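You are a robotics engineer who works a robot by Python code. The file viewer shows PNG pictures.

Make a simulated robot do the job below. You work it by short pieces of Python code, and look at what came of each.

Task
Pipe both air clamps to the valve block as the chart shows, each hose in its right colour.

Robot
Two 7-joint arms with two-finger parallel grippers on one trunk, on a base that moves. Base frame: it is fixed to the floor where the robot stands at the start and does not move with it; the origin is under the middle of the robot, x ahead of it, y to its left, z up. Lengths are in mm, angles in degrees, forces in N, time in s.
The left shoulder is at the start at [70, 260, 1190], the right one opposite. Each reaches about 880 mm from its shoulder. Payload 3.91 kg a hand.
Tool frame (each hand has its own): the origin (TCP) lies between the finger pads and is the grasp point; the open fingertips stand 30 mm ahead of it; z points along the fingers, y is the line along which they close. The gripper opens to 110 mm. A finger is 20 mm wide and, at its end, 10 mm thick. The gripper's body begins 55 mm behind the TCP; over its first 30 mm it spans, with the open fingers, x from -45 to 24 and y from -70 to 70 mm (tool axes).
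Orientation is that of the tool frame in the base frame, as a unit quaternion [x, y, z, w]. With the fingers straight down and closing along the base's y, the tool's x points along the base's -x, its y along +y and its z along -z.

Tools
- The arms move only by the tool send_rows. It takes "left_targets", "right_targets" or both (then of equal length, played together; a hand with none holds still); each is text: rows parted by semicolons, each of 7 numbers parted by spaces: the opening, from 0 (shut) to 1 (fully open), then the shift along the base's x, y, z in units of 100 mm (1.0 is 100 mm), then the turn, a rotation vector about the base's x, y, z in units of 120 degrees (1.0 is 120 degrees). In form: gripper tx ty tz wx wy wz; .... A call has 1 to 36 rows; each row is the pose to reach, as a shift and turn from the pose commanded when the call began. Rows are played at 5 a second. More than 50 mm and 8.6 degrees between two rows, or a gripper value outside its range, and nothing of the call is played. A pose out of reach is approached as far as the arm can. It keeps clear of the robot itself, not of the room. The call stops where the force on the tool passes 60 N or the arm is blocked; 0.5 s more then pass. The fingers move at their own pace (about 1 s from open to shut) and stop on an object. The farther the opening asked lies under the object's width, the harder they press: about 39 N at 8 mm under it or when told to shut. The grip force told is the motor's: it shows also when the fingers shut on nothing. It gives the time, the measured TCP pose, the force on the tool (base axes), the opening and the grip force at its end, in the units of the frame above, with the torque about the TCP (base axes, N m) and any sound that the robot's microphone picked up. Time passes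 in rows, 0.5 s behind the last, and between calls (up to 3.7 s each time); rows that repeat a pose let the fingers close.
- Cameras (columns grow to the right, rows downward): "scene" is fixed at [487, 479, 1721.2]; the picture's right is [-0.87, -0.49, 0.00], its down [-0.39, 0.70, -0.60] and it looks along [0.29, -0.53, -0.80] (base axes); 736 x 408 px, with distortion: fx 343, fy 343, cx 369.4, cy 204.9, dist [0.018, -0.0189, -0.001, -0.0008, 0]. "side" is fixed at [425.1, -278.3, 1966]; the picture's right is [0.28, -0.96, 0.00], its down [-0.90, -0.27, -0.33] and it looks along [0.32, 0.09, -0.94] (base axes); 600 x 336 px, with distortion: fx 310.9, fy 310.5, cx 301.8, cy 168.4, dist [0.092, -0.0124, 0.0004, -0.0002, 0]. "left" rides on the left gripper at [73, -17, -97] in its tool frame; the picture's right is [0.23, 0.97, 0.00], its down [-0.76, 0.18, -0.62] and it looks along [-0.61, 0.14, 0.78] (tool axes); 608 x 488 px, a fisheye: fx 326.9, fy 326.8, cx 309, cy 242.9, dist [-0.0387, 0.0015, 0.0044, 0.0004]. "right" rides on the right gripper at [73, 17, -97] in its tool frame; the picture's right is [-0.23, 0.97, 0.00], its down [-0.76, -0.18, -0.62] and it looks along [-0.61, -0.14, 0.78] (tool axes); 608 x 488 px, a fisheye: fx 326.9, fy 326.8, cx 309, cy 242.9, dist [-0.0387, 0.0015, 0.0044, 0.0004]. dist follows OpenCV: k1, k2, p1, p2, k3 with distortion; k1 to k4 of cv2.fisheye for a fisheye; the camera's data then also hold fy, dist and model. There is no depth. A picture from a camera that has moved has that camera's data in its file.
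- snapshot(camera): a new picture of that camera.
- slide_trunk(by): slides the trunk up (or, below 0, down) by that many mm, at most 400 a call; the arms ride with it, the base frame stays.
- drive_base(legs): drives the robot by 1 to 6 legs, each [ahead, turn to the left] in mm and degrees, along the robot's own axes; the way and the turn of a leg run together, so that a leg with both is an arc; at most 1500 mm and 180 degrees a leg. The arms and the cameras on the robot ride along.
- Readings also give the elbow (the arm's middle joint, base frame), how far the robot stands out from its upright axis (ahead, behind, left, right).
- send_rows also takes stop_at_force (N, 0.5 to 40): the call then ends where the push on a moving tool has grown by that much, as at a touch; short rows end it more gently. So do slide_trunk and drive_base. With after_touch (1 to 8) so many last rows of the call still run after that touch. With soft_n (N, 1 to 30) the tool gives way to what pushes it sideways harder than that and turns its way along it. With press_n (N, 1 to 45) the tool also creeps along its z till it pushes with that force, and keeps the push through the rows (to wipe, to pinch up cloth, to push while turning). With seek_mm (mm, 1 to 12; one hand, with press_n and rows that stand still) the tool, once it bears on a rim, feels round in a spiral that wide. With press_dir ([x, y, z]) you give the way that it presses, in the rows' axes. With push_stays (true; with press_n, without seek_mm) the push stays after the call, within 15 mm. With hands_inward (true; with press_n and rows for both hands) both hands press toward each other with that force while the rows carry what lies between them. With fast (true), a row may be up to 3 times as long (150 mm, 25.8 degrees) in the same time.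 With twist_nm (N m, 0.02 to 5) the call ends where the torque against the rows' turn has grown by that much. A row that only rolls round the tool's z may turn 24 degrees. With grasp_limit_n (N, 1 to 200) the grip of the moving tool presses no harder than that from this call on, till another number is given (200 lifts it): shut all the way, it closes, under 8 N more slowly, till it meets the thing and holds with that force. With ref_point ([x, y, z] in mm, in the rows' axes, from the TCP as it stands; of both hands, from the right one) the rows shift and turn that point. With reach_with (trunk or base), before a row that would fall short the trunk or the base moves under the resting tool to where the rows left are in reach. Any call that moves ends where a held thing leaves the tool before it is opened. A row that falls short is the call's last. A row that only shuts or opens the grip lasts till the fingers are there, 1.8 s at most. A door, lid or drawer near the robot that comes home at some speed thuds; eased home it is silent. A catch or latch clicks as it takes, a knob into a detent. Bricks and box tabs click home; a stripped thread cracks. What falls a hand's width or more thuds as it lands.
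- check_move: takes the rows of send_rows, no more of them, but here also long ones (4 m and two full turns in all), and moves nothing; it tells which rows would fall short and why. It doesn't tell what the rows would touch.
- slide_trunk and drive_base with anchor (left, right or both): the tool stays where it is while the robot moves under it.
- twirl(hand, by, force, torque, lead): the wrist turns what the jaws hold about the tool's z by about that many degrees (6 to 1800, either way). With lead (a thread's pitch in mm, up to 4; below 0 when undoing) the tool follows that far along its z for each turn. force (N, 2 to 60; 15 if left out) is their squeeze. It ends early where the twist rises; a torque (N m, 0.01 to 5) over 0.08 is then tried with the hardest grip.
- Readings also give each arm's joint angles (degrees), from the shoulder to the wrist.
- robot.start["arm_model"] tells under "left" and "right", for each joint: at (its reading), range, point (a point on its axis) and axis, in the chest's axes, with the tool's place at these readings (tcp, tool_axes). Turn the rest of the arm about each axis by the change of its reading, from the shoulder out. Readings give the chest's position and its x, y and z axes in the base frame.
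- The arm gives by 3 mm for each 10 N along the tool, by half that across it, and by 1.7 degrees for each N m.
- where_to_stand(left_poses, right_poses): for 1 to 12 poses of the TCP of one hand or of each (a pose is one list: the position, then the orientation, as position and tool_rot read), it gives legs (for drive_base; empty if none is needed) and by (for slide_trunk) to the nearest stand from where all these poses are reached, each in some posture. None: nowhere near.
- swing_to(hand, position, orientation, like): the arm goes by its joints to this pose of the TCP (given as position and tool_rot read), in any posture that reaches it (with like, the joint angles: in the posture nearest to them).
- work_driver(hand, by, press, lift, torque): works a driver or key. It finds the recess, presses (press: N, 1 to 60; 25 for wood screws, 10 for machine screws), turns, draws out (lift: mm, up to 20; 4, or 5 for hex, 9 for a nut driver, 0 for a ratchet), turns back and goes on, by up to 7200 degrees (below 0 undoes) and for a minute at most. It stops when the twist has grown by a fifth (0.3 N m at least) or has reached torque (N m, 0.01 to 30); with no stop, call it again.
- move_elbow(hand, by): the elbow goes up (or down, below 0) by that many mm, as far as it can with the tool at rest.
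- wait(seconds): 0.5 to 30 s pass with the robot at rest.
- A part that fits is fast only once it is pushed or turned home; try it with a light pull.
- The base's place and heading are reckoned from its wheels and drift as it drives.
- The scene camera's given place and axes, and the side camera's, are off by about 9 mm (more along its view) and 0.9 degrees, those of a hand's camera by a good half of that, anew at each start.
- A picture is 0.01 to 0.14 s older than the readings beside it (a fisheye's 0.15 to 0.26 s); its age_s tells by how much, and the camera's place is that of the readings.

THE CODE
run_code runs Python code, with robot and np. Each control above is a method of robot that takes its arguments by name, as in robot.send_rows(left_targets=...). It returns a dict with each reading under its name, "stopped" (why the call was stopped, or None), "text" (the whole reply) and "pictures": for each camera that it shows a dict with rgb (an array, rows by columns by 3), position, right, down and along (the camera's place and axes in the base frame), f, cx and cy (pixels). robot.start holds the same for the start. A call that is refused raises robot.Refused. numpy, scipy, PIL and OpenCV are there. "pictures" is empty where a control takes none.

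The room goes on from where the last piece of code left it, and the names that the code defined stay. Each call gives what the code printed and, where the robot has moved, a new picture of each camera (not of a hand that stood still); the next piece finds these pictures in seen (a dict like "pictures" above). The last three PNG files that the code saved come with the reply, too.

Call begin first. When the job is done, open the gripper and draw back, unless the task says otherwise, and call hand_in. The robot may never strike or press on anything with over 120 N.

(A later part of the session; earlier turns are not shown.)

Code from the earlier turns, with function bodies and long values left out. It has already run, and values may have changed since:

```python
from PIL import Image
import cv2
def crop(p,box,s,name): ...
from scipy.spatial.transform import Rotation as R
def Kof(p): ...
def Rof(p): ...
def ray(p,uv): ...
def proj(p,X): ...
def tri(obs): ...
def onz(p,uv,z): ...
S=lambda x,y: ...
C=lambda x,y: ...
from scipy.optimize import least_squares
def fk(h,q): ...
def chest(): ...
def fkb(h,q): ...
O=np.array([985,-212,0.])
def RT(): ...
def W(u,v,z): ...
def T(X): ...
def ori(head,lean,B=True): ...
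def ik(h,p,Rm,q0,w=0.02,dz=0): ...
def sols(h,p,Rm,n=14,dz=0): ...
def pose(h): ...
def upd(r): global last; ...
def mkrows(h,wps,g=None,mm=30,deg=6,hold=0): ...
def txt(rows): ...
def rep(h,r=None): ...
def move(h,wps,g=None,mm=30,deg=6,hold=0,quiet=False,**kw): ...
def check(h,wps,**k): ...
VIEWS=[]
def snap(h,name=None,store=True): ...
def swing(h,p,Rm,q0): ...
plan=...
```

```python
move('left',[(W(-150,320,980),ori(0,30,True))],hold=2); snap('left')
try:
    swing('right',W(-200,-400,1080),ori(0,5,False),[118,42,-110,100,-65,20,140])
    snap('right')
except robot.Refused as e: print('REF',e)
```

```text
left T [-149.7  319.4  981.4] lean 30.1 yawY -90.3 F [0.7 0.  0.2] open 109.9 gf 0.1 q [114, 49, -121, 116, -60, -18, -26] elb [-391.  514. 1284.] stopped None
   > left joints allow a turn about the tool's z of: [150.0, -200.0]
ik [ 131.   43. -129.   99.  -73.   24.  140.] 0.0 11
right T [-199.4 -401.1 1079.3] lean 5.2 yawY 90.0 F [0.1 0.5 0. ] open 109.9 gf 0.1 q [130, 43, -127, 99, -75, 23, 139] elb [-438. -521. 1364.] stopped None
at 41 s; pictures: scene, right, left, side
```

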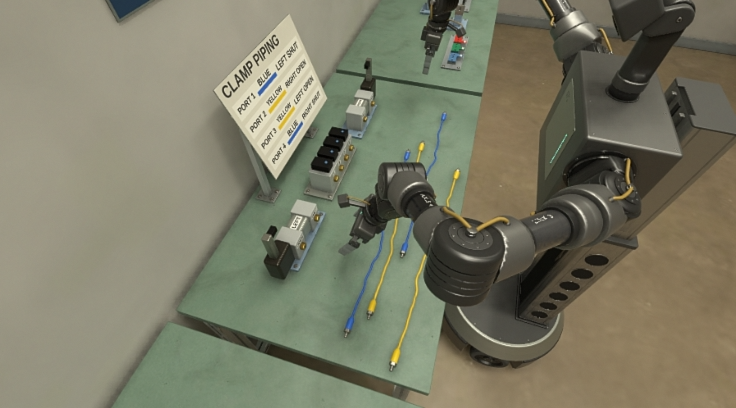

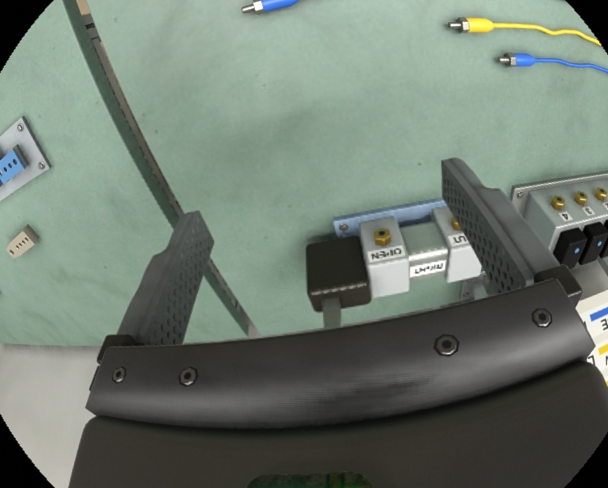

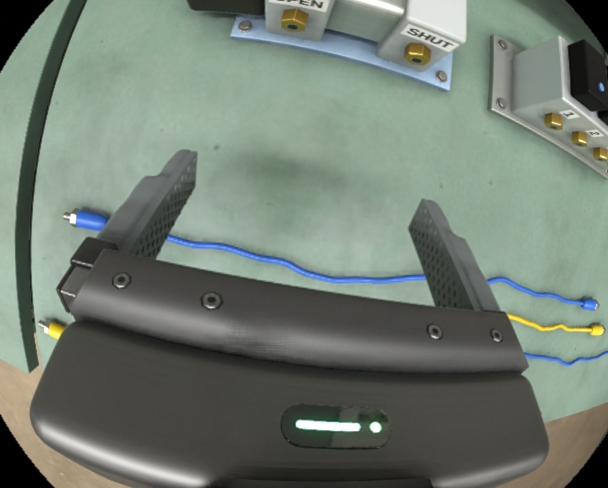

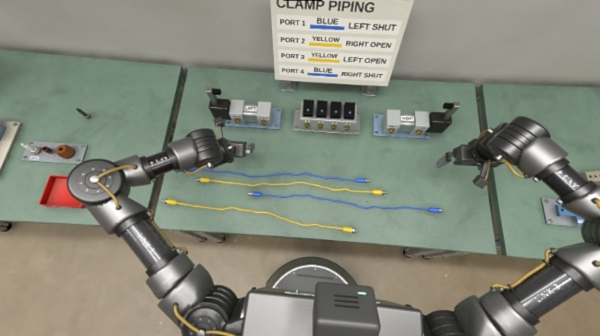

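```python
plan=[[(W(-125,-290,940),ori(0,10,False))],[(W(-130,-70,940),ori(15,10,False))],[(W(-150,-150,1000),ori(45,15,False))],[(W(-150,-200,1000),ori(110,10,False))],[(W(-150,-200,980),ori(0,10,True)),(W(-130,-200,940),ori(0,45,True))],[(W(-90,-300,910),ori(0,45,True))],[(W(-90,-70,910),ori(15,45,True))],[(W(-80,20,910),ori(15,45,True))]]
for i,wp in enumerate(plan):
    c=check('right',wp)
    if 'every row' in c['text']:
        move('right',wp,hold=2); snap('right')
    else: break
def sheet(vs,name,cols=3):
    rows=int(np.ceil(len(vs)/cols)); im=Image.new('RGB',(608*cols,488*rows))
    for i,p in enumerate(vs): im.paste(Image.fromarray(p['rgb']),(608*(i%cols),488*(i//cols)))
    im.save(name)
sheet(VIEWS[-8:-2],'a.png')
print(len(VIEWS))
```

```text
every row is in reach
right T [-126.3 -289.1  940.7] lean 9.6 yawY 89.9 F [-0.1  0.2 -0.4] open 109.9 gf 0.2 q [108, 29, -121, 90, -63, 7, 149] elb [-336. -440. 1279.] stopped None
   > right joints allow a turn about the tool's z of: [30.0, -330.0]
every row is in reach
right T [-129.8  -70.9  940.8] lean 10.1 yawY 105.1 F [0.3 0.  0.6] open 109.9 gf 0.0 q [104, 4, -115, 81, -63, 9, 152] elb [-295. -275. 1274.] stopped None
   > right joints allow a turn about the tool's z of: [30.0, -340.0]
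every row is in reach
right T [-148.3 -148.1 1000.5] lean 15.0 yawY 134.9 F [-0.4  0.7 -0.1] open 109.9 gf 0.0 q [114, 21, -117, 98, -56, 12, 122] elb [-329. -389. 1320.] stopped None
   > right joints allow a turn about the tool's z of: [50.0, -300.0]
every row is in reach
right T [-151.3 -200.8  998.6] lean 10.1 yawY -159.7 F [0.1 0.6 0.7] open 109.9 gf 0.1 q [116, 20, -127, 87, -55, 33, 48] elb [-330. -381. 1337.] stopped None
   > right joints allow a turn about the tool's z of: [130.0, -230.0]
every row is in reach
right T [-129.6 -199.9  940.9] lean 44.7 yawY -90.1 F [-0.7 -0.6 -0.3] open 109.9 gf 0.1 q [107, 22, -126, 114, -53, -42, -4] elb [-318. -393. 1280.] stopped None
   > right joints allow a turn about the tool's z of: [180.0, -170.0]
every row is in reach
right T [ -90.6 -298.5  909.2] lean 45.3 yawY -90.3 F [-0.6 -1.1 -0.3] open 109.9 gf 0.2 q [98, 39, -122, 105, -37, -40, -37] elb [-359. -499. 1222.] stopped None
   > right joints allow a turn about the tool's z of: [230.0, -140.0]
every row is in reach
right T [-90.6 -72.3 909.8] lean 45.0 yawY -74.7 F [ 0.5 -0.2 -0.4] open 109.9 gf 0.0 q [94, 14, -115, 97, -43, -39, -32] elb [-289. -342. 1212.] stopped None
   > right joints allow a turn about the tool's z of: [360.0, -160.0]
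every row is in reach
right T [-79.5  21.9 911.2] lean 45.0 yawY -74.9 F [ 0.4 -0.4  0. ] open 109.9 gf 0.1 q [94, -1, -113, 83, -49, -35, -27] elb [-288. -245. 1203.] stopped None
   > right joints allow a turn about the tool's z of: [360.0, -170.0]
20
at 59 s; pictures: scene, right, side, a.png
```

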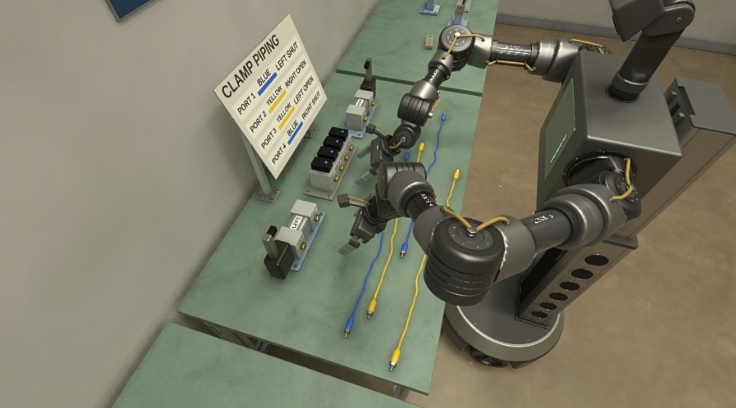

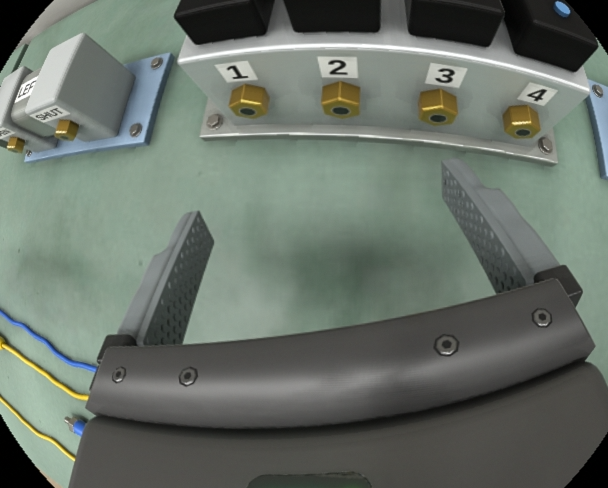

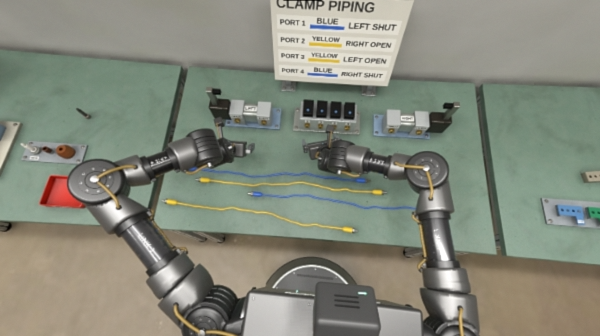

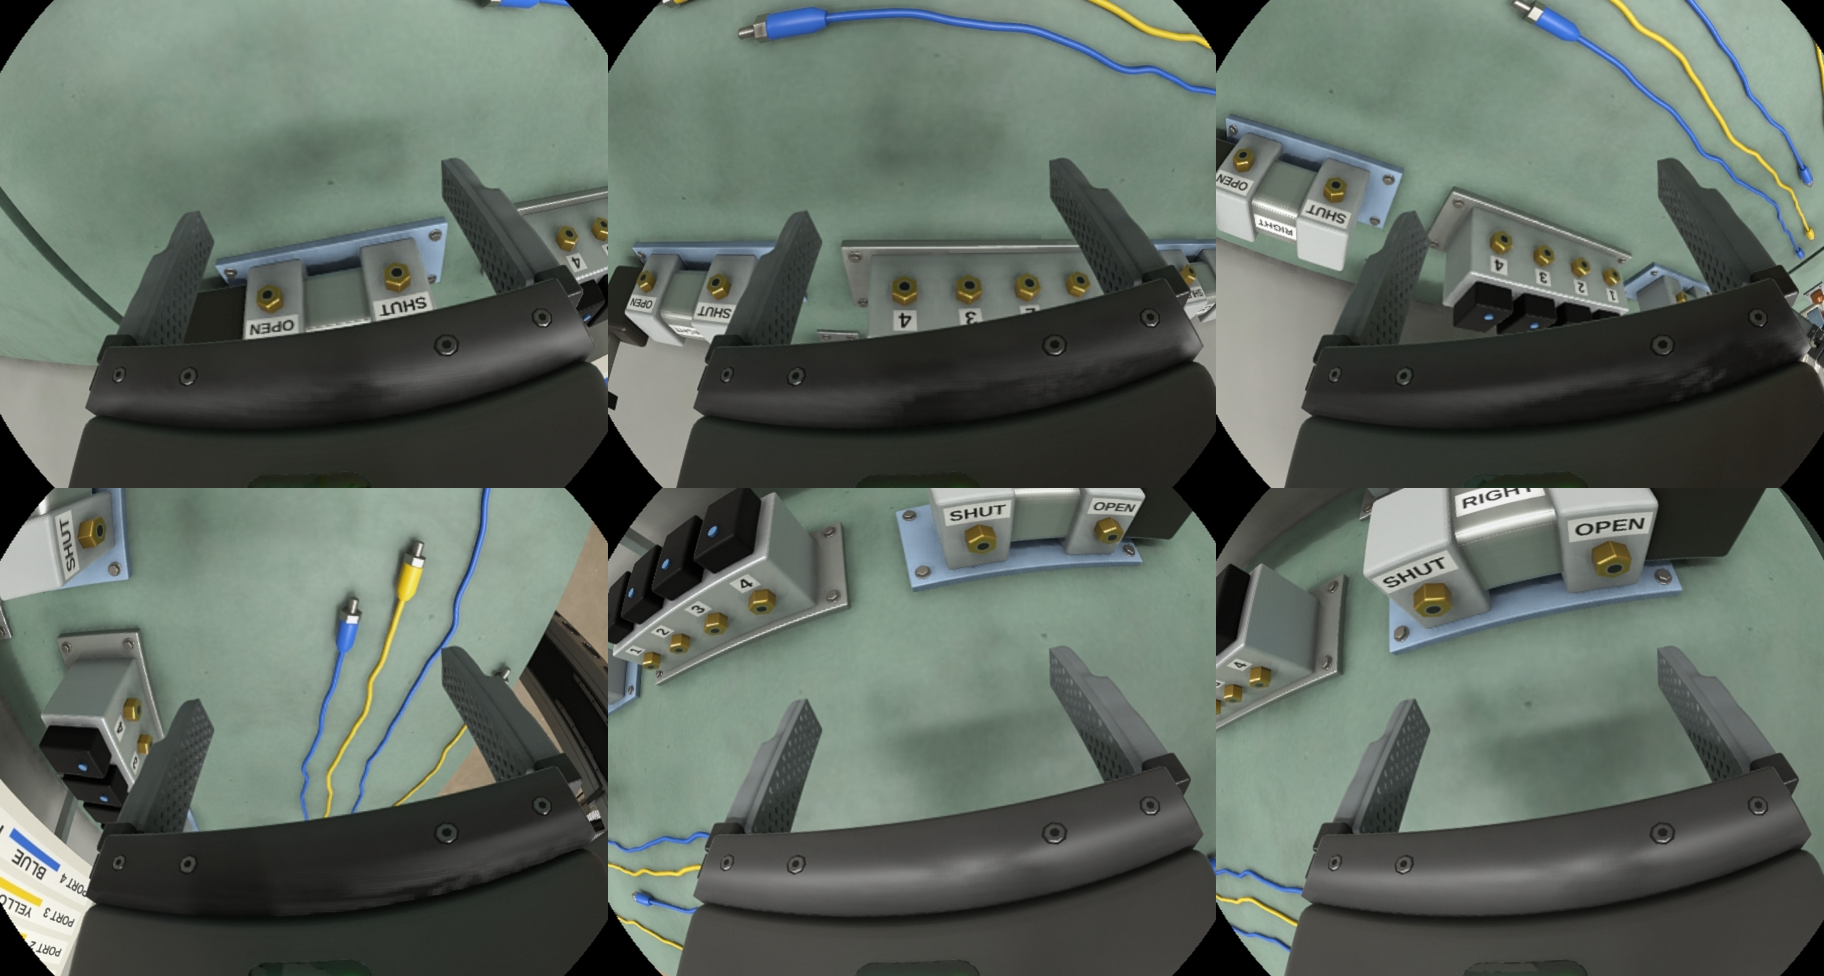

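```python
from scipy import ndimage as ndi
def holes(p):
    im=cv2.resize(p['rgb'],None,fx=4,fy=4,interpolation=cv2.INTER_CUBIC).astype(float)
    r_,g_,b_=im[...,0],im[...,1],im[...,2]
    y=(r_-b_)/(r_+b_+20)
    m=(y>0.2)&(r_>g_*1.02)&(r_>45)
    m=ndi.binary_closing(m,iterations=2)
    f=ndi.binary_fill_holes(m); hl=f&~m
    lab,n=ndi.label(hl); out=[]
    for i,s in enumerate(ndi.find_objects(lab)):
        k=lab[s]==i+1
        if 16*10<k.sum()<16*400 and im[s][k].mean()<90:
            c=np.argwhere(k).mean(0)+[s[0].start,s[1].start]; out.append(((c[1]+.5)/4-.5,(c[0]+.5)/4-.5,k.sum()/16))
    return out
names=['La','Lb','p1','p2','p3','p4','Ra','Rb']
X1,_=tri([(VIEWS[9],(310,89)),(VIEWS[4],(321,272))]);print(T(X1),_)
X2,_=tri([(VIEWS[8],(414,120)),(VIEWS[3],(225,248))]);print(T(X2),_)
X3,_=tri([(VIEWS[17],(216,118)),(VIEWS[12],(397,272))]);print(T(X3),_)
for i,p in enumerate(VIEWS):
    p['holes']=holes(p)
    print(i,p['hand'],((p['position']-p['tp'])@p['tR']).round(1),[(round(a,1),round(b,1),round(c)) for a,b,c in p['holes']])
```

```text
[  2.1  73.9 863.1] [1.9, 1.9]
[  3.4 243.  863.3] [2.0, 2.0]
[  -5.7 -248.2  876.7] [4.0, 4.0]
0 left [ 75.2 -18.5 -96.6] []
1 right [ 74.1  17.6 -97.1] []
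2 left [ 72.5 -17.3 -98.6] [(np.float64(131.1), np.float64(136.0), 12), (np.float64(164.9), np.float64(138.8), 18), (np.float64(293.0), np.float64(157.1), 25), (np.float64(372.7), np.float64(173.0), 23)]
3 left [ 73.9 -16.2 -98.3] [(np.float64(46.8), np.float64(211.4), 60), (np.float64(225.2), np.float64(248.4), 123), (np.float64(362.1), np.float64(273.2), 108)]
4 left [ 72.7 -17.8 -96.7] [(np.float64(516.9), np.float64(270.2), 72), (np.float64(320.8), np.float64(272.7), 123)]
5 left [ 73.6 -16.9 -97.6] [(np.float64(586.2), np.float64(148.9), 56), (np.float64(495.3), np.float64(178.3), 71), (np.float64(333.2), np.float64(231.4), 50)]
6 left [ 72.  -16.4 -98. ] []
7 left [ 74.4 -18.8 -98.3] [(np.float64(258.5), np.float64(60.8), 94)]
8 left [ 73.7 -16.7 -97. ] [(np.float64(245.5), np.float64(78.8), 140)]
9 left [ 73.2 -16.  -97. ] [(np.float64(309.7), np.float64(88.5), 136)]
10 left [ 73.1 -17.  -97.2] []
11 right [ 73.4  17.3 -97. ] [(np.float64(381.5), np.float64(232.7), 29)]
12 right [ 73.4  17.1 -97.4] [(np.float64(569.1), np.float64(233.1), 58), (np.float64(396.2), np.float64(272.0), 121), (np.float64(266.9), np.float64(294.3), 104)]
13 right [ 73.8  17.7 -95.6] [(np.float64(34.5), np.float64(277.1), 27), (np.float64(472.4), np.float64(279.6), 71), (np.float64(107.2), np.float64(282.1), 68), (np.float64(421.1), np.float64(282.6), 92), (np.float64(361.2), np.float64(284.7), 110), (np.float64(296.0), np.float64(285.8), 119)]
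14 right [ 74.9  17.8 -96.7] [(np.float64(26.6), np.float64(154.4), 60), (np.float64(119.5), np.float64(184.5), 79), (np.float64(288.0), np.float64(238.6), 58)]
15 right [ 70.5  18.4 -97.1] []
16 right [ 72.3  16.5 -98.1] [(np.float64(374.7), np.float64(58.0), 102)]
17 right [ 72.4  16.7 -97.9] [(np.float64(398.1), np.float64(80.4), 155), (np.float64(216.9), np.float64(121.4), 139)]
18 right [ 71.8  16.  -97.2] [(np.float64(362.9), np.float64(92.3), 162)]
19 right [ 71.8  17.2 -96.5] [(np.float64(340.4), np.float64(110.5), 158)]
at 59 s; pictures: none, as the robot has not moved
```

```python
PT={'La':(3,350,864),'Lb':(3,244,864),'p1':(2,75,864),'p2':(1,23,864),'p3':(0,-29,864),'p4':(0,-81,864),'Ra':(-2,-250,864),'Rb':(-3,-356,864)}
PW={k:W(*v) for k,v in PT.items()}
def holes(p):
    im=cv2.resize(p['rgb'],None,fx=4,fy=4,interpolation=cv2.INTER_CUBIC).astype(float)
    r_,g_,b_=im[...,0],im[...,1],im[...,2]
    y=(r_-b_)/(r_+b_+10)
    m=(y>0.2)&(r_>g_*1.0)&(r_>25)
    lab,n=ndi.label(m); out=[]
    for i,s in enumerate(ndi.find_objects(lab)):
        k=(lab[s]==i+1)
        if not 16*120<k.sum()<16*2500: continue
        if s[0].start<2 or s[1].start<2 or s[0].stop>im.shape[0]-2 or s[1].stop>im.shape[1]-2: continue
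        if im[s][k][:,0].mean()>170: continue
        hull=cv2.convexHull(np.argwhere(k)[:,::-1].astype(np.int32)); H=np.zeros(k.shape,np.uint8); cv2.fillConvexPoly(H,hull,1)
        hl=(H>0)&(y[s]<0.13)&(im[s].mean(2)<85)
        hl=ndi.binary_opening(hl,iterations=2)
        l2,n2=ndi.label(hl)
        if n2==0: continue
        sz=ndi.sum(hl,l2,range(1,n2+1)); j=np.argmax(sz)+1
        if sz[j-1]<16*14: continue
        c=np.argwhere(l2==j).mean(0)+[s[0].start,s[1].start]; out.append(((c[1]+.5)/4-.5,(c[0]+.5)/4-.5,sz[j-1]/16))
    return out
OBS=[]
for i,p in enumerate(VIEWS):
    hs=holes(p); pr=proj(p,[PW[k] for k in names]); l=[]
    for a,b,c in hs:
        d=np.hypot(pr[:,0]-a,pr[:,1]-b); j=d.argmin()
        if d[j]<22: OBS.append((i,names[j],np.array([a,b]))); l.append((names[j],round(float(a),1),round(float(b),1),round(c),round(d[j])))
    print(i,l)
NOM={'left':(np.array([73,-17,-97.]),None),'right':(np.array([73,17,-97.]),None)}
for h in NOM:
    Rs=R.from_matrix([p['tR'].T@Rof(p) for p in VIEWS if p['hand']==h]); m=Rs.mean()
    print(h,np.degrees((m.inv()*Rs).as_rotvec()).std(0).round(3).tolist(), np.mean([(p['position']-p['tp'])@p['tR'] for p in VIEWS if p['hand']==h],0))
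    NOM[h]=(NOM[h][0],m.as_matrix())
def cam_from(p,c,src):
    h=p['hand'];t0,R0=NOM[h]
    Rc1=R.from_matrix(Rof(p)).as_matrix();pc1=np.array(p['position'])
    Rc2=p['tR']@R0;pc2=p['tp']+p['tR']@t0
    Rc=R.from_rotvec(src*R.from_matrix(Rc2@Rc1.T).as_rotvec()).as_matrix()@Rc1; pc=pc1+src*(pc2-pc1)
    q=dict(p); q['position']=pc+Rc@c[:3]; Rn=Rc@R.from_rotvec(np.radians(c[3:6])).as_matrix()
    q['right'],q['down'],q['along']=Rn.T; return q
def ba(src):
    def f(x):
        cs={'left':x[:6],'right':x[6:12]};X=x[12:].reshape(-1,3); res=[]
        cams=[cam_from(p,cs[p['hand']],src) for p in VIEWS]
        for i,k,uv in OBS: res+=list(proj(cams[i],X[names.index(k)])[0]-uv)
        return np.r_[res,x[:3]/5,x[3:6]/.6,x[6:9]/5,x[9:12]/.6]
    s=least_squares(f,np.r_[np.zeros(12),np.array([PW[k] for k in names]).ravel()],loss='soft_l1')
    print(src,'rms',np.sqrt(np.mean(s.fun[:-12]**2)),s.x[:12].round(2).tolist()); print(T(s.x[12:].reshape(-1,3))); return s
ss={src:ba(src) for src in(0,.5,1)}
```

```text
0 []
1 []
2 []
3 [('p1', 46.8, 211.4, 27, 3), ('Lb', 225.0, 248.6, 84, 2), ('La', 362.1, 273.3, 74, 3)]
4 [('Lb', 516.8, 270.3, 41, 5), ('p2', 253.3, 271.7, 72, 1), ('p1', 320.8, 272.7, 83, 2)]
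5 [('La', 586.5, 149.0, 25, 3), ('Lb', 495.4, 178.4, 36, 3), ('p1', 333.5, 231.4, 23, 2), ('p2', 291.6, 245.2, 14, 2)]
6 [('Lb', 512.9, 50.5, 43, 6)]
7 [('La', 132.5, 50.4, 33, 3), ('Lb', 258.5, 60.7, 58, 3), ('p1', 466.2, 120.1, 26, 5), ('p2', 510.6, 140.3, 18, 5)]
8 [('La', 245.7, 78.7, 98, 3), ('Lb', 414.1, 120.2, 75, 4)]
9 [('p1', 309.8, 88.3, 91, 4), ('p2', 392.0, 92.1, 70, 6), ('p3', 458.4, 100.3, 46, 6), ('p4', 508.9, 109.8, 26, 5), ('Lb', 50.0, 125.2, 54, 2)]
10 [('La', 291.0, 26.6, 37, 3), ('Lb', 415.6, 60.3, 30, 3)]
11 []
12 [('p4', 569.0, 233.0, 27, 16), ('Ra', 396.3, 272.0, 87, 14), ('Rb', 266.8, 294.4, 69, 14)]
13 [('p1', 472.5, 279.6, 41, 16), ('p2', 421.1, 282.6, 57, 16), ('Ra', 107.0, 282.4, 33, 11), ('p3', 361.3, 284.7, 75, 15), ('p4', 296.0, 285.9, 81, 13)]
14 [('Rb', 26.6, 154.6, 23, 9), ('Ra', 119.4, 184.6, 44, 8), ('p4', 287.8, 238.7, 28, 12), ('p3', 330.8, 252.3, 20, 12)]
15 [('Ra', 99.5, 42.6, 55, 4)]
16 [('Rb', 503.9, 49.0, 35, 13), ('Ra', 374.7, 58.0, 67, 11), ('p4', 153.0, 120.8, 40, 5), ('p3', 106.8, 142.5, 23, 7)]
17 [('Rb', 398.0, 80.3, 113, 7), ('Ra', 216.9, 121.2, 93, 4), ('p4', 43.0, 196.8, 18, 13)]
18 [('p4', 363.0, 92.3, 119, 8), ('p3', 269.5, 91.9, 97, 1), ('p2', 190.9, 98.8, 68, 6), ('p1', 131.2, 108.5, 44, 10)]
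19 [('p2', 340.4, 110.4, 111, 9), ('p1', 247.2, 111.4, 88, 5), ('p3', 437.6, 117.9, 105, 15), ('p4', 522.6, 132.2, 78, 19)]
left [0.06, 0.107, 0.067] [ 73.4 -17.1 -97.5]
right [0.1, 0.076, 0.093] [ 72.8  17.2 -97.1]
0 rms 0.9222528870941042 [0.71, 4.55, -5.99, -0.02, -0.39, 0.05, -5.28, -4.12, 3.44, -0.43, -0.16, 0.2]
[[  -5.3  348.3  875.9]
 [  -4.5  244.5  874.4]
 [  -5.8   75.3  874.5]
 [  -5.9   23.6  874.5]
 [  -5.7  -28.2  874.3]
 [  -6.   -79.9  874.7]
 [  -7.7 -249.   876.7]
 [  -7.4 -351.6  876.9]]
0.5 rms 0.826606163057289 [0.71, 5.0, -5.8, 0.13, -0.37, -0.01, -5.26, -3.08, 3.92, -0.15, -0.14, 0.21]
[[  -4.7  348.3  874.6]
 [  -4.8  244.5  874.2]
 [  -5.5   75.5  874.2]
 [  -5.3   23.7  874. ]
 [  -5.   -28.3  873.8]
 [  -5.5  -80.2  874.5]
 [  -7.5 -249.2  876.7]
 [  -7.2 -351.5  876.8]]
1 rms 0.8955140553957854 [0.59, 5.37, -5.89, 0.23, -0.31, -0.06, -5.06, -2.26, 4.29, 0.07, -0.16, 0.22]
[[  -4.3  348.4  873.6]
 [  -5.3  244.6  874.3]
 [  -5.    75.7  873.9]
 [  -4.7   23.7  873.6]
 [  -4.2  -28.5  873.5]
 [  -5.   -80.4  874.4]
 [  -7.2 -249.4  876.6]
 [  -7.  -351.6  876.6]]
at 59 s; pictures: none, as the robot has not moved
```

```python
from PIL import ImageDraw
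CAL={'left':ss[.5].x[:6],'right':ss[.5].x[6:12]}
def cam(p): return cam_from(p,CAL[p['hand']],.5)
def toolcam(h,c=None):
    p=dict([v for v in VIEWS if v['hand']==h][0]); p['tp']=np.zeros(3);p['tR']=np.eye(3)
    return cam_from(p,CAL[h] if c is None else c,1)
def zoom(p,box,s,pts=(),lines=(),grid=False):
    im=Image.fromarray(p['rgb']).crop(box); im=im.resize((int(im.width*s),int(im.height*s)),Image.BICUBIC); d=ImageDraw.Draw(im)
    f=lambda uv:((uv[0]+.5-box[0])*s,(uv[1]+.5-box[1])*s)
    for uv in pts:
        x,y=f(uv); d.line([x-5,y,x+5,y],fill=(255,0,0)); d.line([x,y-5,x,y+5],fill=(255,0,0))
    for L in lines: d.line([f(uv) for uv in L],fill=(255,0,255))
    return im
def side(ims,name):
    o=Image.new('RGB',(sum(i.width for i in ims),max(i.height for i in ims)));x=0
    for i in ims:o.paste(i,(x,0));x+=i.width
    o.save(name)
tips=np.array([[10,-55,30],[-10,-55,30],[10,55,30],[-10,55,30.]])
for h,v,b1,b2,n in(('left',9,(150,135,220,215),(395,185,465,265),'a.png'),('right',19,(160,195,230,275),(425,145,495,225),'b.png')):
    uv=proj(toolcam(h),tips);print(uv,proj(toolcam(h,np.zeros(6)),tips))
    side([zoom(VIEWS[v],b,10,uv) for b in(b1,b2)],n)
```

```text
[[197.1 149.7]
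 [194.9 186.8]
 [422.1 196.2]
 [407.3 227.9]] [[191.5 156.1]
 [189.7 194.4]
 [425.7 204.3]
 [409.8 236.5]]
[[200.3 209.1]
 [216.5 242.1]
 [441.6 160.1]
 [442.4 198.8]] [[192.3 204.2]
 [208.2 236.5]
 [426.5 156. ]
 [428.3 194.3]]
at 59 s; pictures: a.png, b.png
```

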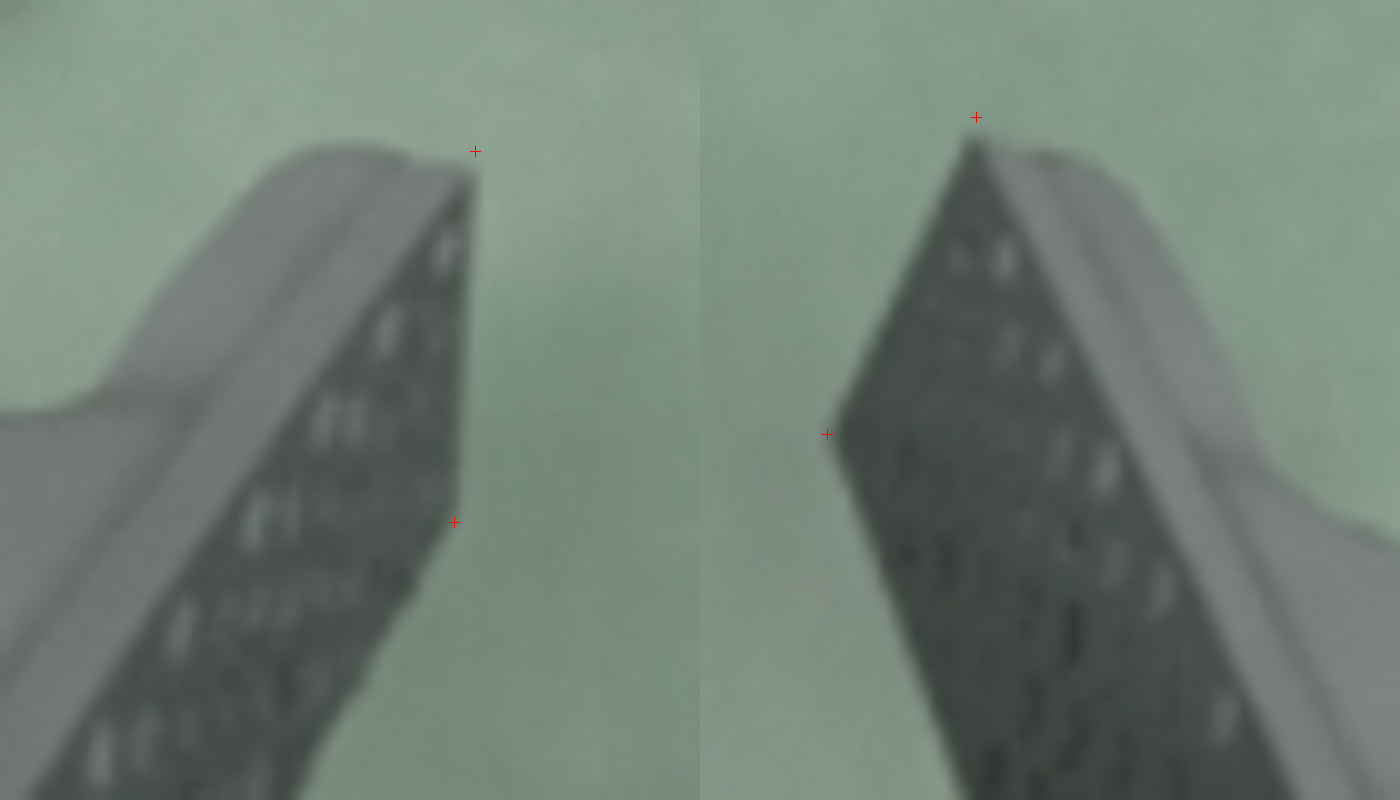

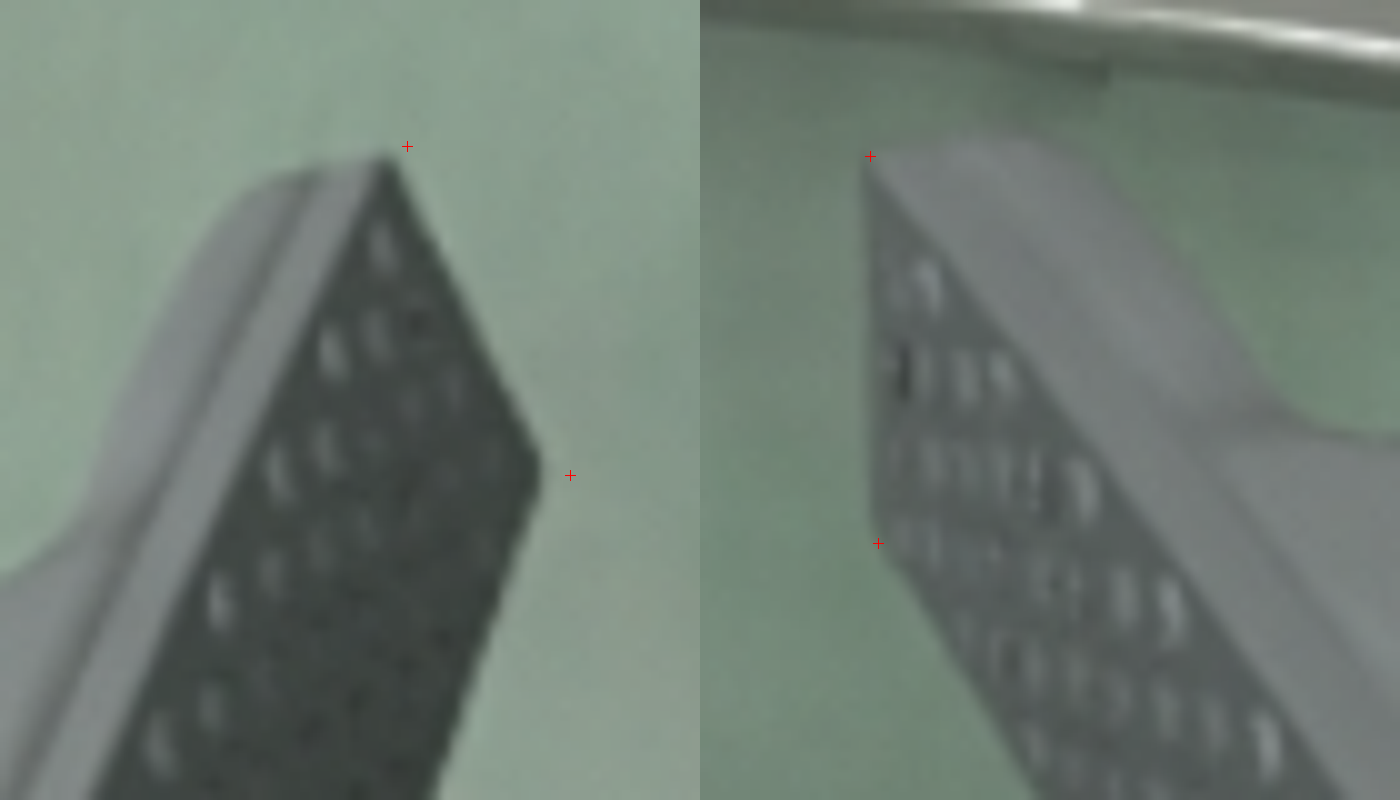

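```python
FT={'left':np.array([(197.1,151.3),(195.2,185),(422,197.8),(407.8,227.5)]),'right':np.array([(198.3,209.8),(213.8,241),(440.9,160.3),(441.7,197.5)])}
def ba2():
    def f(x):
        cs={'left':x[:6],'right':x[6:12]};X=x[13:].reshape(-1,3); res=[]
        cams=[cam_from(p,cs[p['hand']],.5) for p in VIEWS]
        for i,k,uv in OBS: res+=list(proj(cams[i],X[names.index(k)])[0]-uv)
        tp=tips.copy();tp[:,0]*=x[12]/10
        for h in cs: res+=list((proj(toolcam(h,cs[h]),tp)-FT[h]).ravel()*1.5)
        return np.r_[res,x[:3]/5,x[3:6]/.6,x[6:9]/5,x[9:12]/.6]
    s=least_squares(f,np.r_[ss[.5].x[:12],10,ss[.5].x[12:]],loss='soft_l1')
    print('rms',np.sqrt(np.mean(s.fun[:-12]**2)),s.x[:13].round(2).tolist(),s.fun[-28:-12]); print(T(s.x[13:].reshape(-1,3))); return s
s2=ba2(); CAL={'left':s2.x[:6],'right':s2.x[6:12]}; PW=dict(zip(names,s2.x[13:].reshape(-1,3)))
for o in ([(3,(459,141)),(8,(177,170))],[(3,(459,141)),(7,(465,170))],[(4,(460,132)),(7,(196,130))],[(4,(460,132)),(8,(378,144))],[(12,(330,183)),(17,(312,216))],[(12,(330,183)),(16,(435,148))]):
    X,e=tri([(cam(VIEWS[i]),uv) for i,uv in o]);print(o,T(X),e)
move('right',[(W(-170,-120,920),ori(-30,30))],hold=2); snap('right','a.png')
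move('right',[(W(-205,-140,900),ori(-90,30))],hold=2); snap('right','b.png')
```

```text
rms 0.7867583109778292 [0.54, 4.86, -5.58, 0.12, -0.34, 0.0, -3.91, -2.56, 4.88, 0.05, -0.38, 0.17, 9.37] [-0.1 -0.3 -0.3  1.3 -0.1 -0.5  0.3 -0.4  0.8  0.3  0.7  0.1 -0.   0.5  0.2 -0.3]
[[  -4.5  348.4  874.3]
 [  -4.7  244.5  873.9]
 [  -5.1   75.3  873.6]
 [  -5.    23.4  873.3]
 [  -4.9  -28.6  873.2]
 [  -5.4  -80.4  873.9]
 [  -7.2 -249.4  875.9]
 [  -7.2 -351.9  876.1]]
[(3, (459, 141)), (8, (177, 170))] [-63.3 412.4 775.7] [26.3, 26.3]
[(3, (459, 141)), (7, (465, 170))] [-192.9  238.3 1092.9] [24.5, 24.5]
[(4, (460, 132)), (7, (196, 130))] [211.2 464.2 222.2] [4.3, 4.3]
[(4, (460, 132)), (8, (378, 144))] [ -6.1 227.6 736.2] [44.1, 44.1]
[(12, (330, 183)), (17, (312, 216))] [ -61.8 -287.4  823. ] [1.4, 1.4]
[(12, (330, 183)), (16, (435, 148))] [ -56.5 -288.7  814.7] [0.6, 0.6]
right T [-170.1 -121.1  920. ] lean 30.1 yawY -119.9 F [ 0.3  0.  -0.4] open 109.9 gf 0.1 q [106, 0, -121, 100, -75, -14, 38] elb [-298. -252. 1277.] stopped None
   > right joints allow a turn about the tool's z of: [130.0, -220.0]
right T [-203.6 -139.4  898.9] lean 30.0 yawY 179.8 F [ 1.   0.1 -0.7] open 109.9 gf 0.0 q [105, -12, -133, 82, -77, 20, 84] elb [-305. -177. 1266.] stopped None
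   > right joints allow a turn about the tool's z of: [90.0, -260.0]
at 65 s; pictures: scene, right, side, a.png, b.png
```

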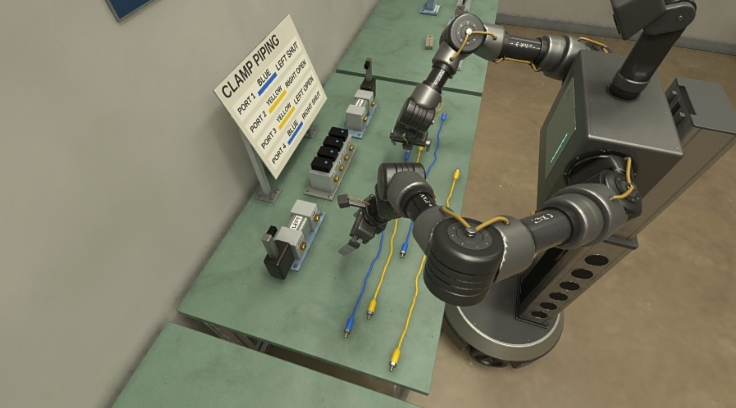

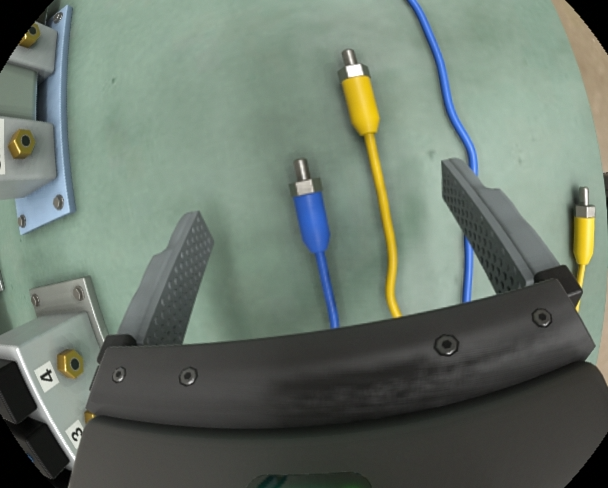

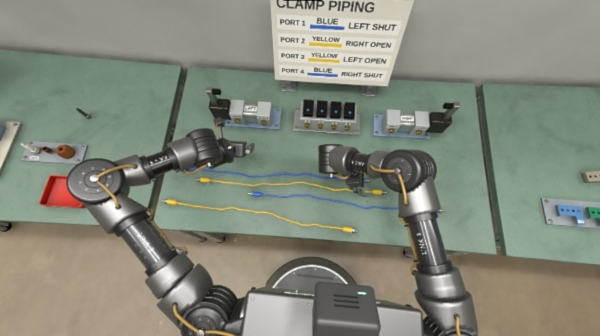

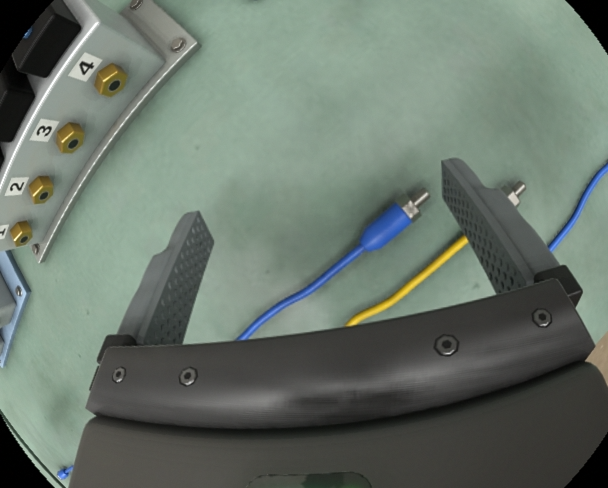

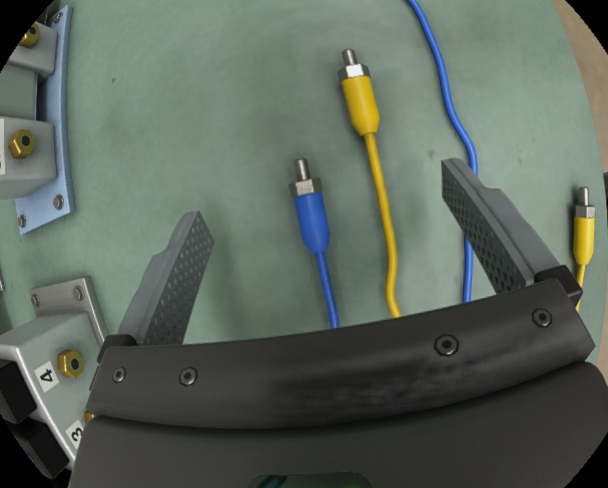

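```python
A,B=VIEWS[-1],VIEWS[-2]
side([zoom(A,(270,145,350,265),8),zoom(B,(345,170,445,270),8)],'a.png')
for nm,o in (('tip',[(A,(302,159.5)),(B,(427,193.5)),(VIEWS[13],(131,33)),(VIEWS[15],(353,111))]),('rear',[(A,(319,253)),(B,(363,247)),(VIEWS[13],(219,16))]),('ytip',[(A,(348,50)),(B,(524,183)),(VIEWS[15],(419,54))]),('speck',[(A,(113,80)),(VIEWS[12],(330,183)),(VIEWS[17],(312,216)),(VIEWS[16],(435,148))])):
    X,e=tri([(cam(p),uv) for p,uv in o]);print(nm,T(X),e)
```

```text
tip [-194.7 -178.6  830.6] [1.3, 0.8, 0.7, 1.3]
rear [-194.5 -124.3  827.7] [0.7, 0.8, 0.6]
ytip [-235.6 -240.   832.7] [0.8, 0.7, 0.6]
speck [ -60.2 -287.3  819.9] [1.5, 1.6, 1.5, 1.7]
at 65 s; pictures: a.png
```

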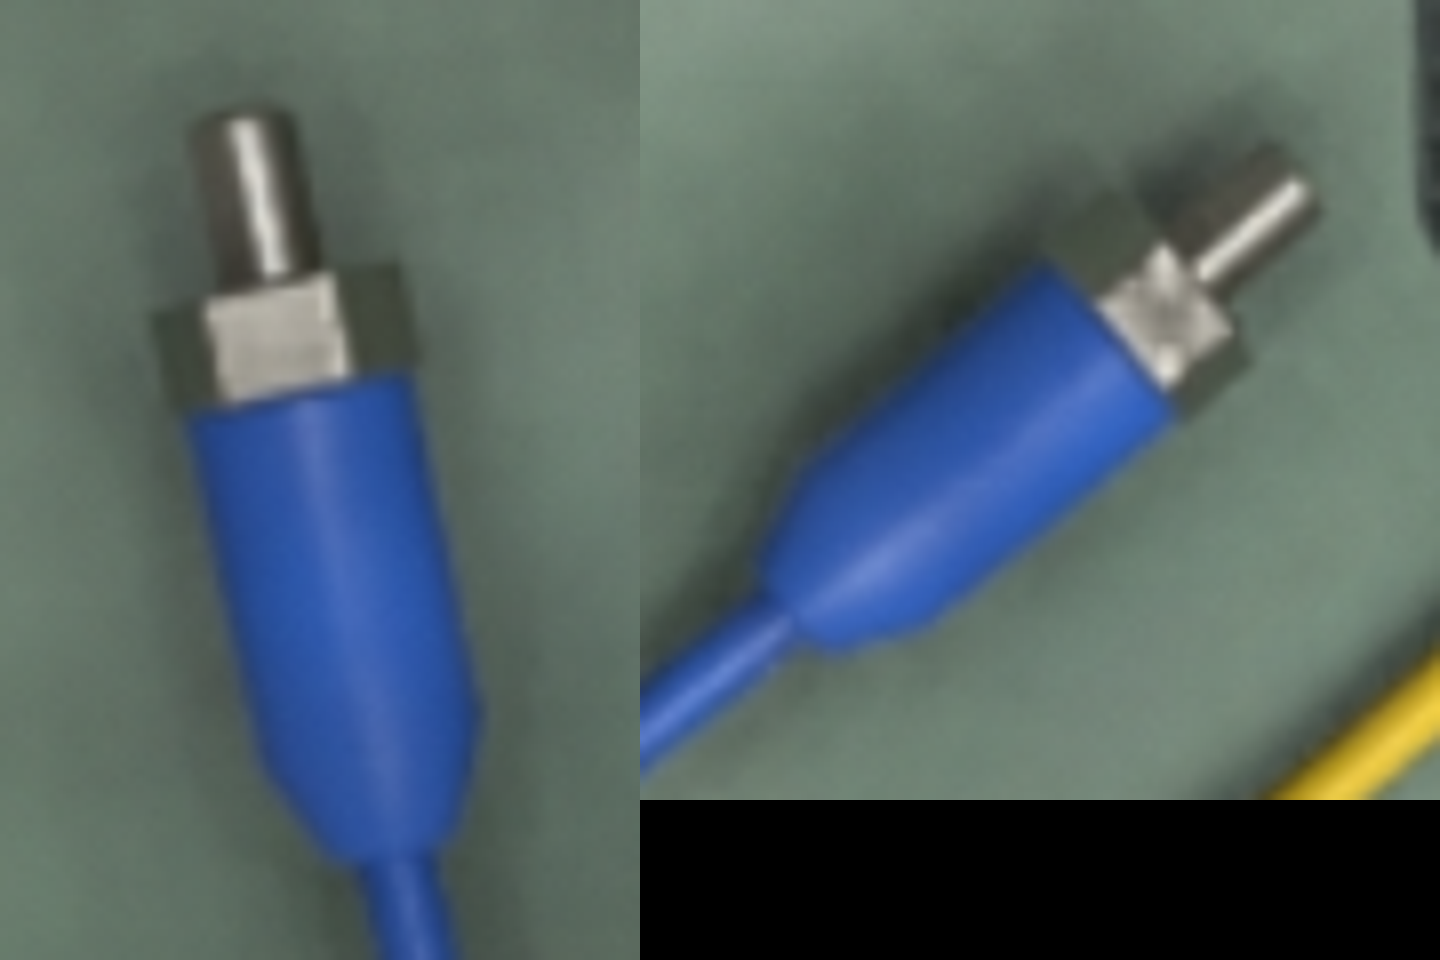

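```python
ZT=820.; ZP=828.5; LEAN=20.
def ortho(p,uc,vc,half,res,z,halfv=None):
    halfv=halfv or half
    us=uc+half-(np.arange(int(2*half/res))+.5)*res; vs=vc+halfv-(np.arange(int(2*halfv/res))+.5)*res
    U,V=np.meshgrid(us,vs,indexing='ij'); X=O+np.c_[U.ravel(),V.ravel(),np.full(U.size,z)]@RT().T
    uv=proj(cam(p) if 'hand' in p else p,X).astype(np.float32).reshape(U.shape+(2,))
    return cv2.remap(p['rgb'],uv[...,0],uv[...,1],cv2.INTER_CUBIC),U,V
def cmask(im,col):
    im=im.astype(float); r_,g_,b_=im[...,0],im[...,1],im[...,2]
    return (b_-r_>0.3*(b_+r_))&(b_>g_*1.15)&(b_>45) if col=='b' else (r_-b_>0.33*(r_+b_))&(r_>60)&(r_>g_*.98)
def findplug(p,uc,vc,col,head,z=None,name=None,half=55):
    z=z or ZP; res=.2
    im,U,V=ortho(p,uc,vc,half,res,z); m=ndi.binary_fill_holes(ndi.binary_closing(cmask(im,col),iterations=3))
    dt=ndi.distance_transform_edt(m)*res
    core=dt>5.5; lab,n=ndi.label(core)
    cs=[(U[lab==i].mean(),V[lab==i].mean(),(lab==i).sum()) for i in range(1,n+1)]
    j=min([i for i in range(n) if cs[i][2]>400],key=lambda i:np.hypot(cs[i][0]-uc,cs[i][1]-vc))
    k=lab==j+1; P=np.c_[U[k],V[k]]; c=P.mean(0); e=np.linalg.svd(P-c,full_matrices=False)[2][0]
    if e@[np.cos(np.radians(head)),np.sin(np.radians(head))]<0: e=-e
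    M=np.c_[U[m],V[m]]
    for it in range(2):
        nn=np.array([-e[1],e[0]]); s=(M-c)@e; t=(M-c)@nn
        sf=np.percentile(s[(np.abs(t)<8.5)&(np.abs(t)>5.5)&(s<25)&(s>-25)],99)
        ss_=np.arange(sf-23,sf-3,1.); mid=[];wd=[]
        for a in ss_:
            tt=t[(np.abs(s-a)<.5)&(np.abs(t)<10.5)]; mid.append((tt.max()+tt.min())/2); wd.append(tt.max()-tt.min())
        k1,k0=np.polyfit(ss_,mid,1); c=c+nn*k0; e=e+nn*k1; e/=np.linalg.norm(e)
    G=c+e*(sf-13); hd=np.degrees(np.arctan2(e[1],e[0]))
    print('plug G',G.round(1),'head %.1f width %.1f'%(hd,np.median(wd)))
    if name:
        I=Image.fromarray(im); d=ImageDraw.Draw(I); f=lambda q:((vc+half-q[1])/res,(uc+half-q[0])/res); nn=np.array([-e[1],e[0]])
        d.line([f(G-20*e),f(G+35*e)],fill=(255,0,0))
        for a in (0,13,21,35): d.line([f(G+a*e-9*nn),f(G+a*e+9*nn)],fill=(255,0,0))
        I.save(name)
    return G,hd
ZG=26.5
def tcp_for(G,z,hd,lean=None):
    Rm=ori(hd,lean or LEAN); return W(G[0],G[1],z)-ZG*Rm[:,2],Rm
G,hd=findplug(A,-195,-144,'b',-90,name='a.png')
findplug(B,-195,-144,'b',-90)
move('right',[tcp_for(G,ZP+25,hd)],g=40/110,hold=3)
p=snap('right'); G,hd=findplug(p,*G,'b',hd,name='b.png')
```

```text
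plug G [-194.  -146.3] head -89.7 width 16.2
plug G [-194.8 -146.1] head -90.2 width 16.6
right T [-195.7 -138.5  879.5] lean 20.0 yawY -179.7 F [ 0.2 -0.  -0.4] open 39.8 gf 0.0 q [104, -5, -130, 84, -70, 16, 83] elb [-291. -224. 1262.] stopped None
   > right joints allow a turn about the tool's z of: [90.0, -260.0]
plug G [-196.  -144.6] head -89.7 width 16.4
at 66 s; pictures: scene, right, side, a.png, b.png
```

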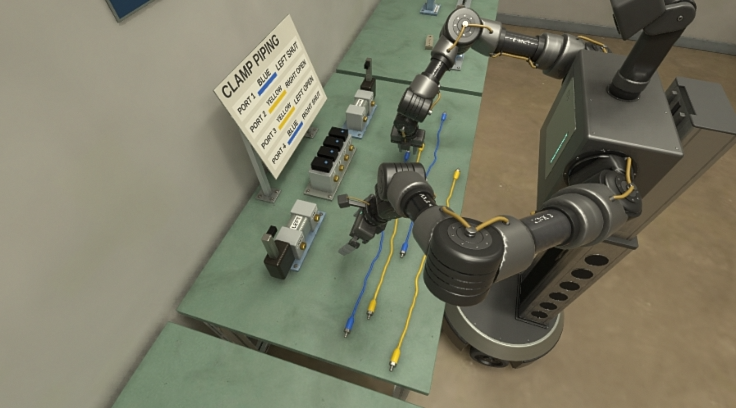

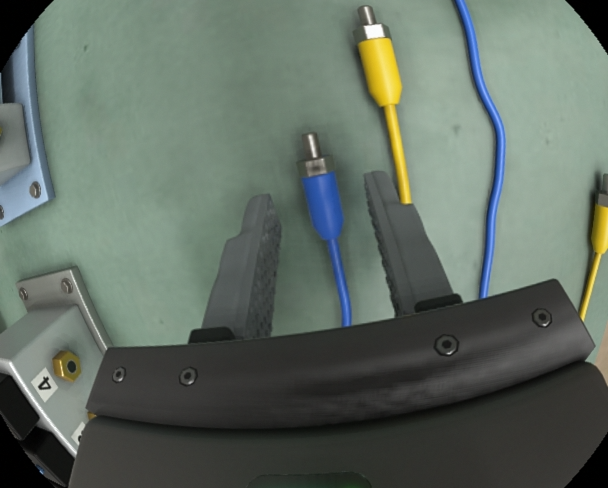

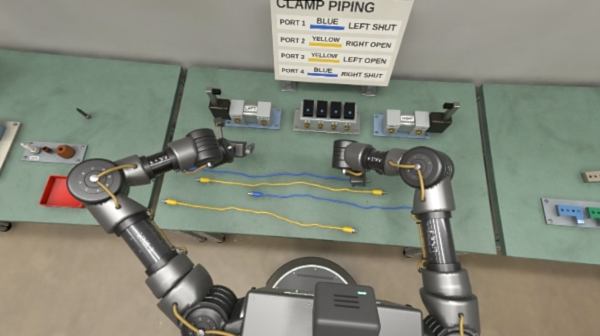

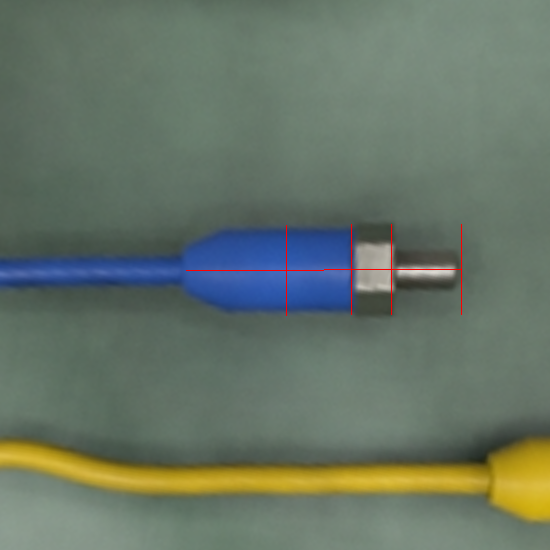

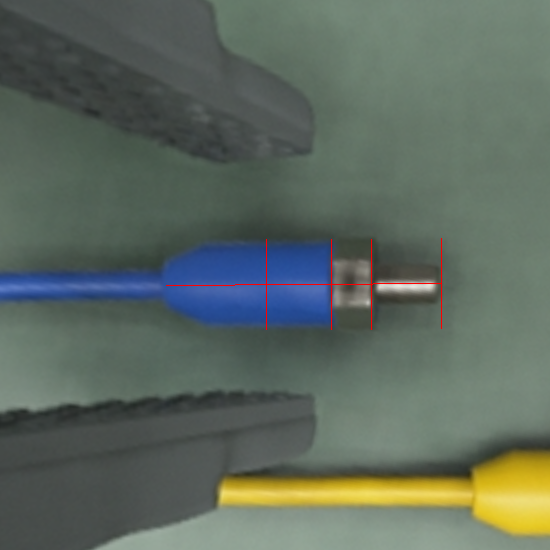

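```python
G=np.array([-195.3,-145.2]);hd=-89.8
move('right',[tcp_for(G,ZP+7,hd)],mm=8,hold=1)
p0,R0=pose('right')
r=move('right',[(p0+[0,0,-14],None)],mm=1,stop_at_force=2.5)
print(r['text'])
```

```text
right T [-195.1 -133.8  859.6] lean 20.0 yawY -179.7 F [0.  0.6 0.1] open 39.8 gf 0.0 q [101, -6, -131, 82, -70, 15, 83] elb [-294. -216. 1244.] stopped None
   > right joints allow a turn about the tool's z of: [90.0, -260.0]
right T [-194.6 -133.8  850.7] lean 20.0 yawY -179.7 F [0.7 0.3 0.4] open 39.8 gf 0.1 q [100, -6, -132, 81, -70, 14, 82] elb [-291. -213. 1237.] stopped stopped in row 11 (right hand): the force on the tool changed by as much as was asked; the commanded pose now lies on the row's line, as far along as the tool got
   > right joints allow a turn about the tool's z of: [90.0, -260.0]
   > stopped in row 11 (right hand): the force on the tool changed by as much as was asked; the commanded pose now lies on the row's line, as far along as the tool got
clock: 70.2
left_position: [771.9, 67.7, 981.4]
left_tool_rot: [0.96, 0.102, 0.258, -0.028]
left_force: [0.3, 0.5, 0.0]
left_wrist_torque: [0.05, -0.03, -0.02]
left_opening: 109.9
left_grip_force: 0.0
left_joint angles: [113.5, 49.3, -120.6, 115.5, -59.2, -18.9, -26.7]
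left_elbow: [490.8, 201.5, 1289.0]
right_position: [823.7, -384.5, 850.7]
right_tool_rot: [0.769, -0.615, 0.135, 0.109]
right_force: [0.6, 0.4, 0.4]
right_wrist_torque: [0.0, 0.04, -0.01]
right_opening: 39.8
right_grip_force: 0.1
right_joint angles: [100.1, -6.2, -131.5, 81.4, -69.6, 14.1, 82.4]
right_elbow: [747.0, -482.4, 1237.4]
right joints allow a turn about the tool's z of: [90.0, -260.0]
trunk travel left (down, up): [-703.0, 237.0]
robot x, y, heading: [277.3, -374.7, 10.9]
stands out: [599.0, 284.0, 609.0, 323.0]
chest position: [276.0, -374.2, 1192.4]
chest axes: [[0.982, 0.1887, -0.0001], [-0.1887, 0.982, -0.0002], [0.0001, 0.0002, 1.0]]
stopped in row 11 (right hand): the force on the tool changed by as much as was asked; the commanded pose now lies on the row's line, as far along as the tool got
at 70 s; pictures: scene, right, side
```

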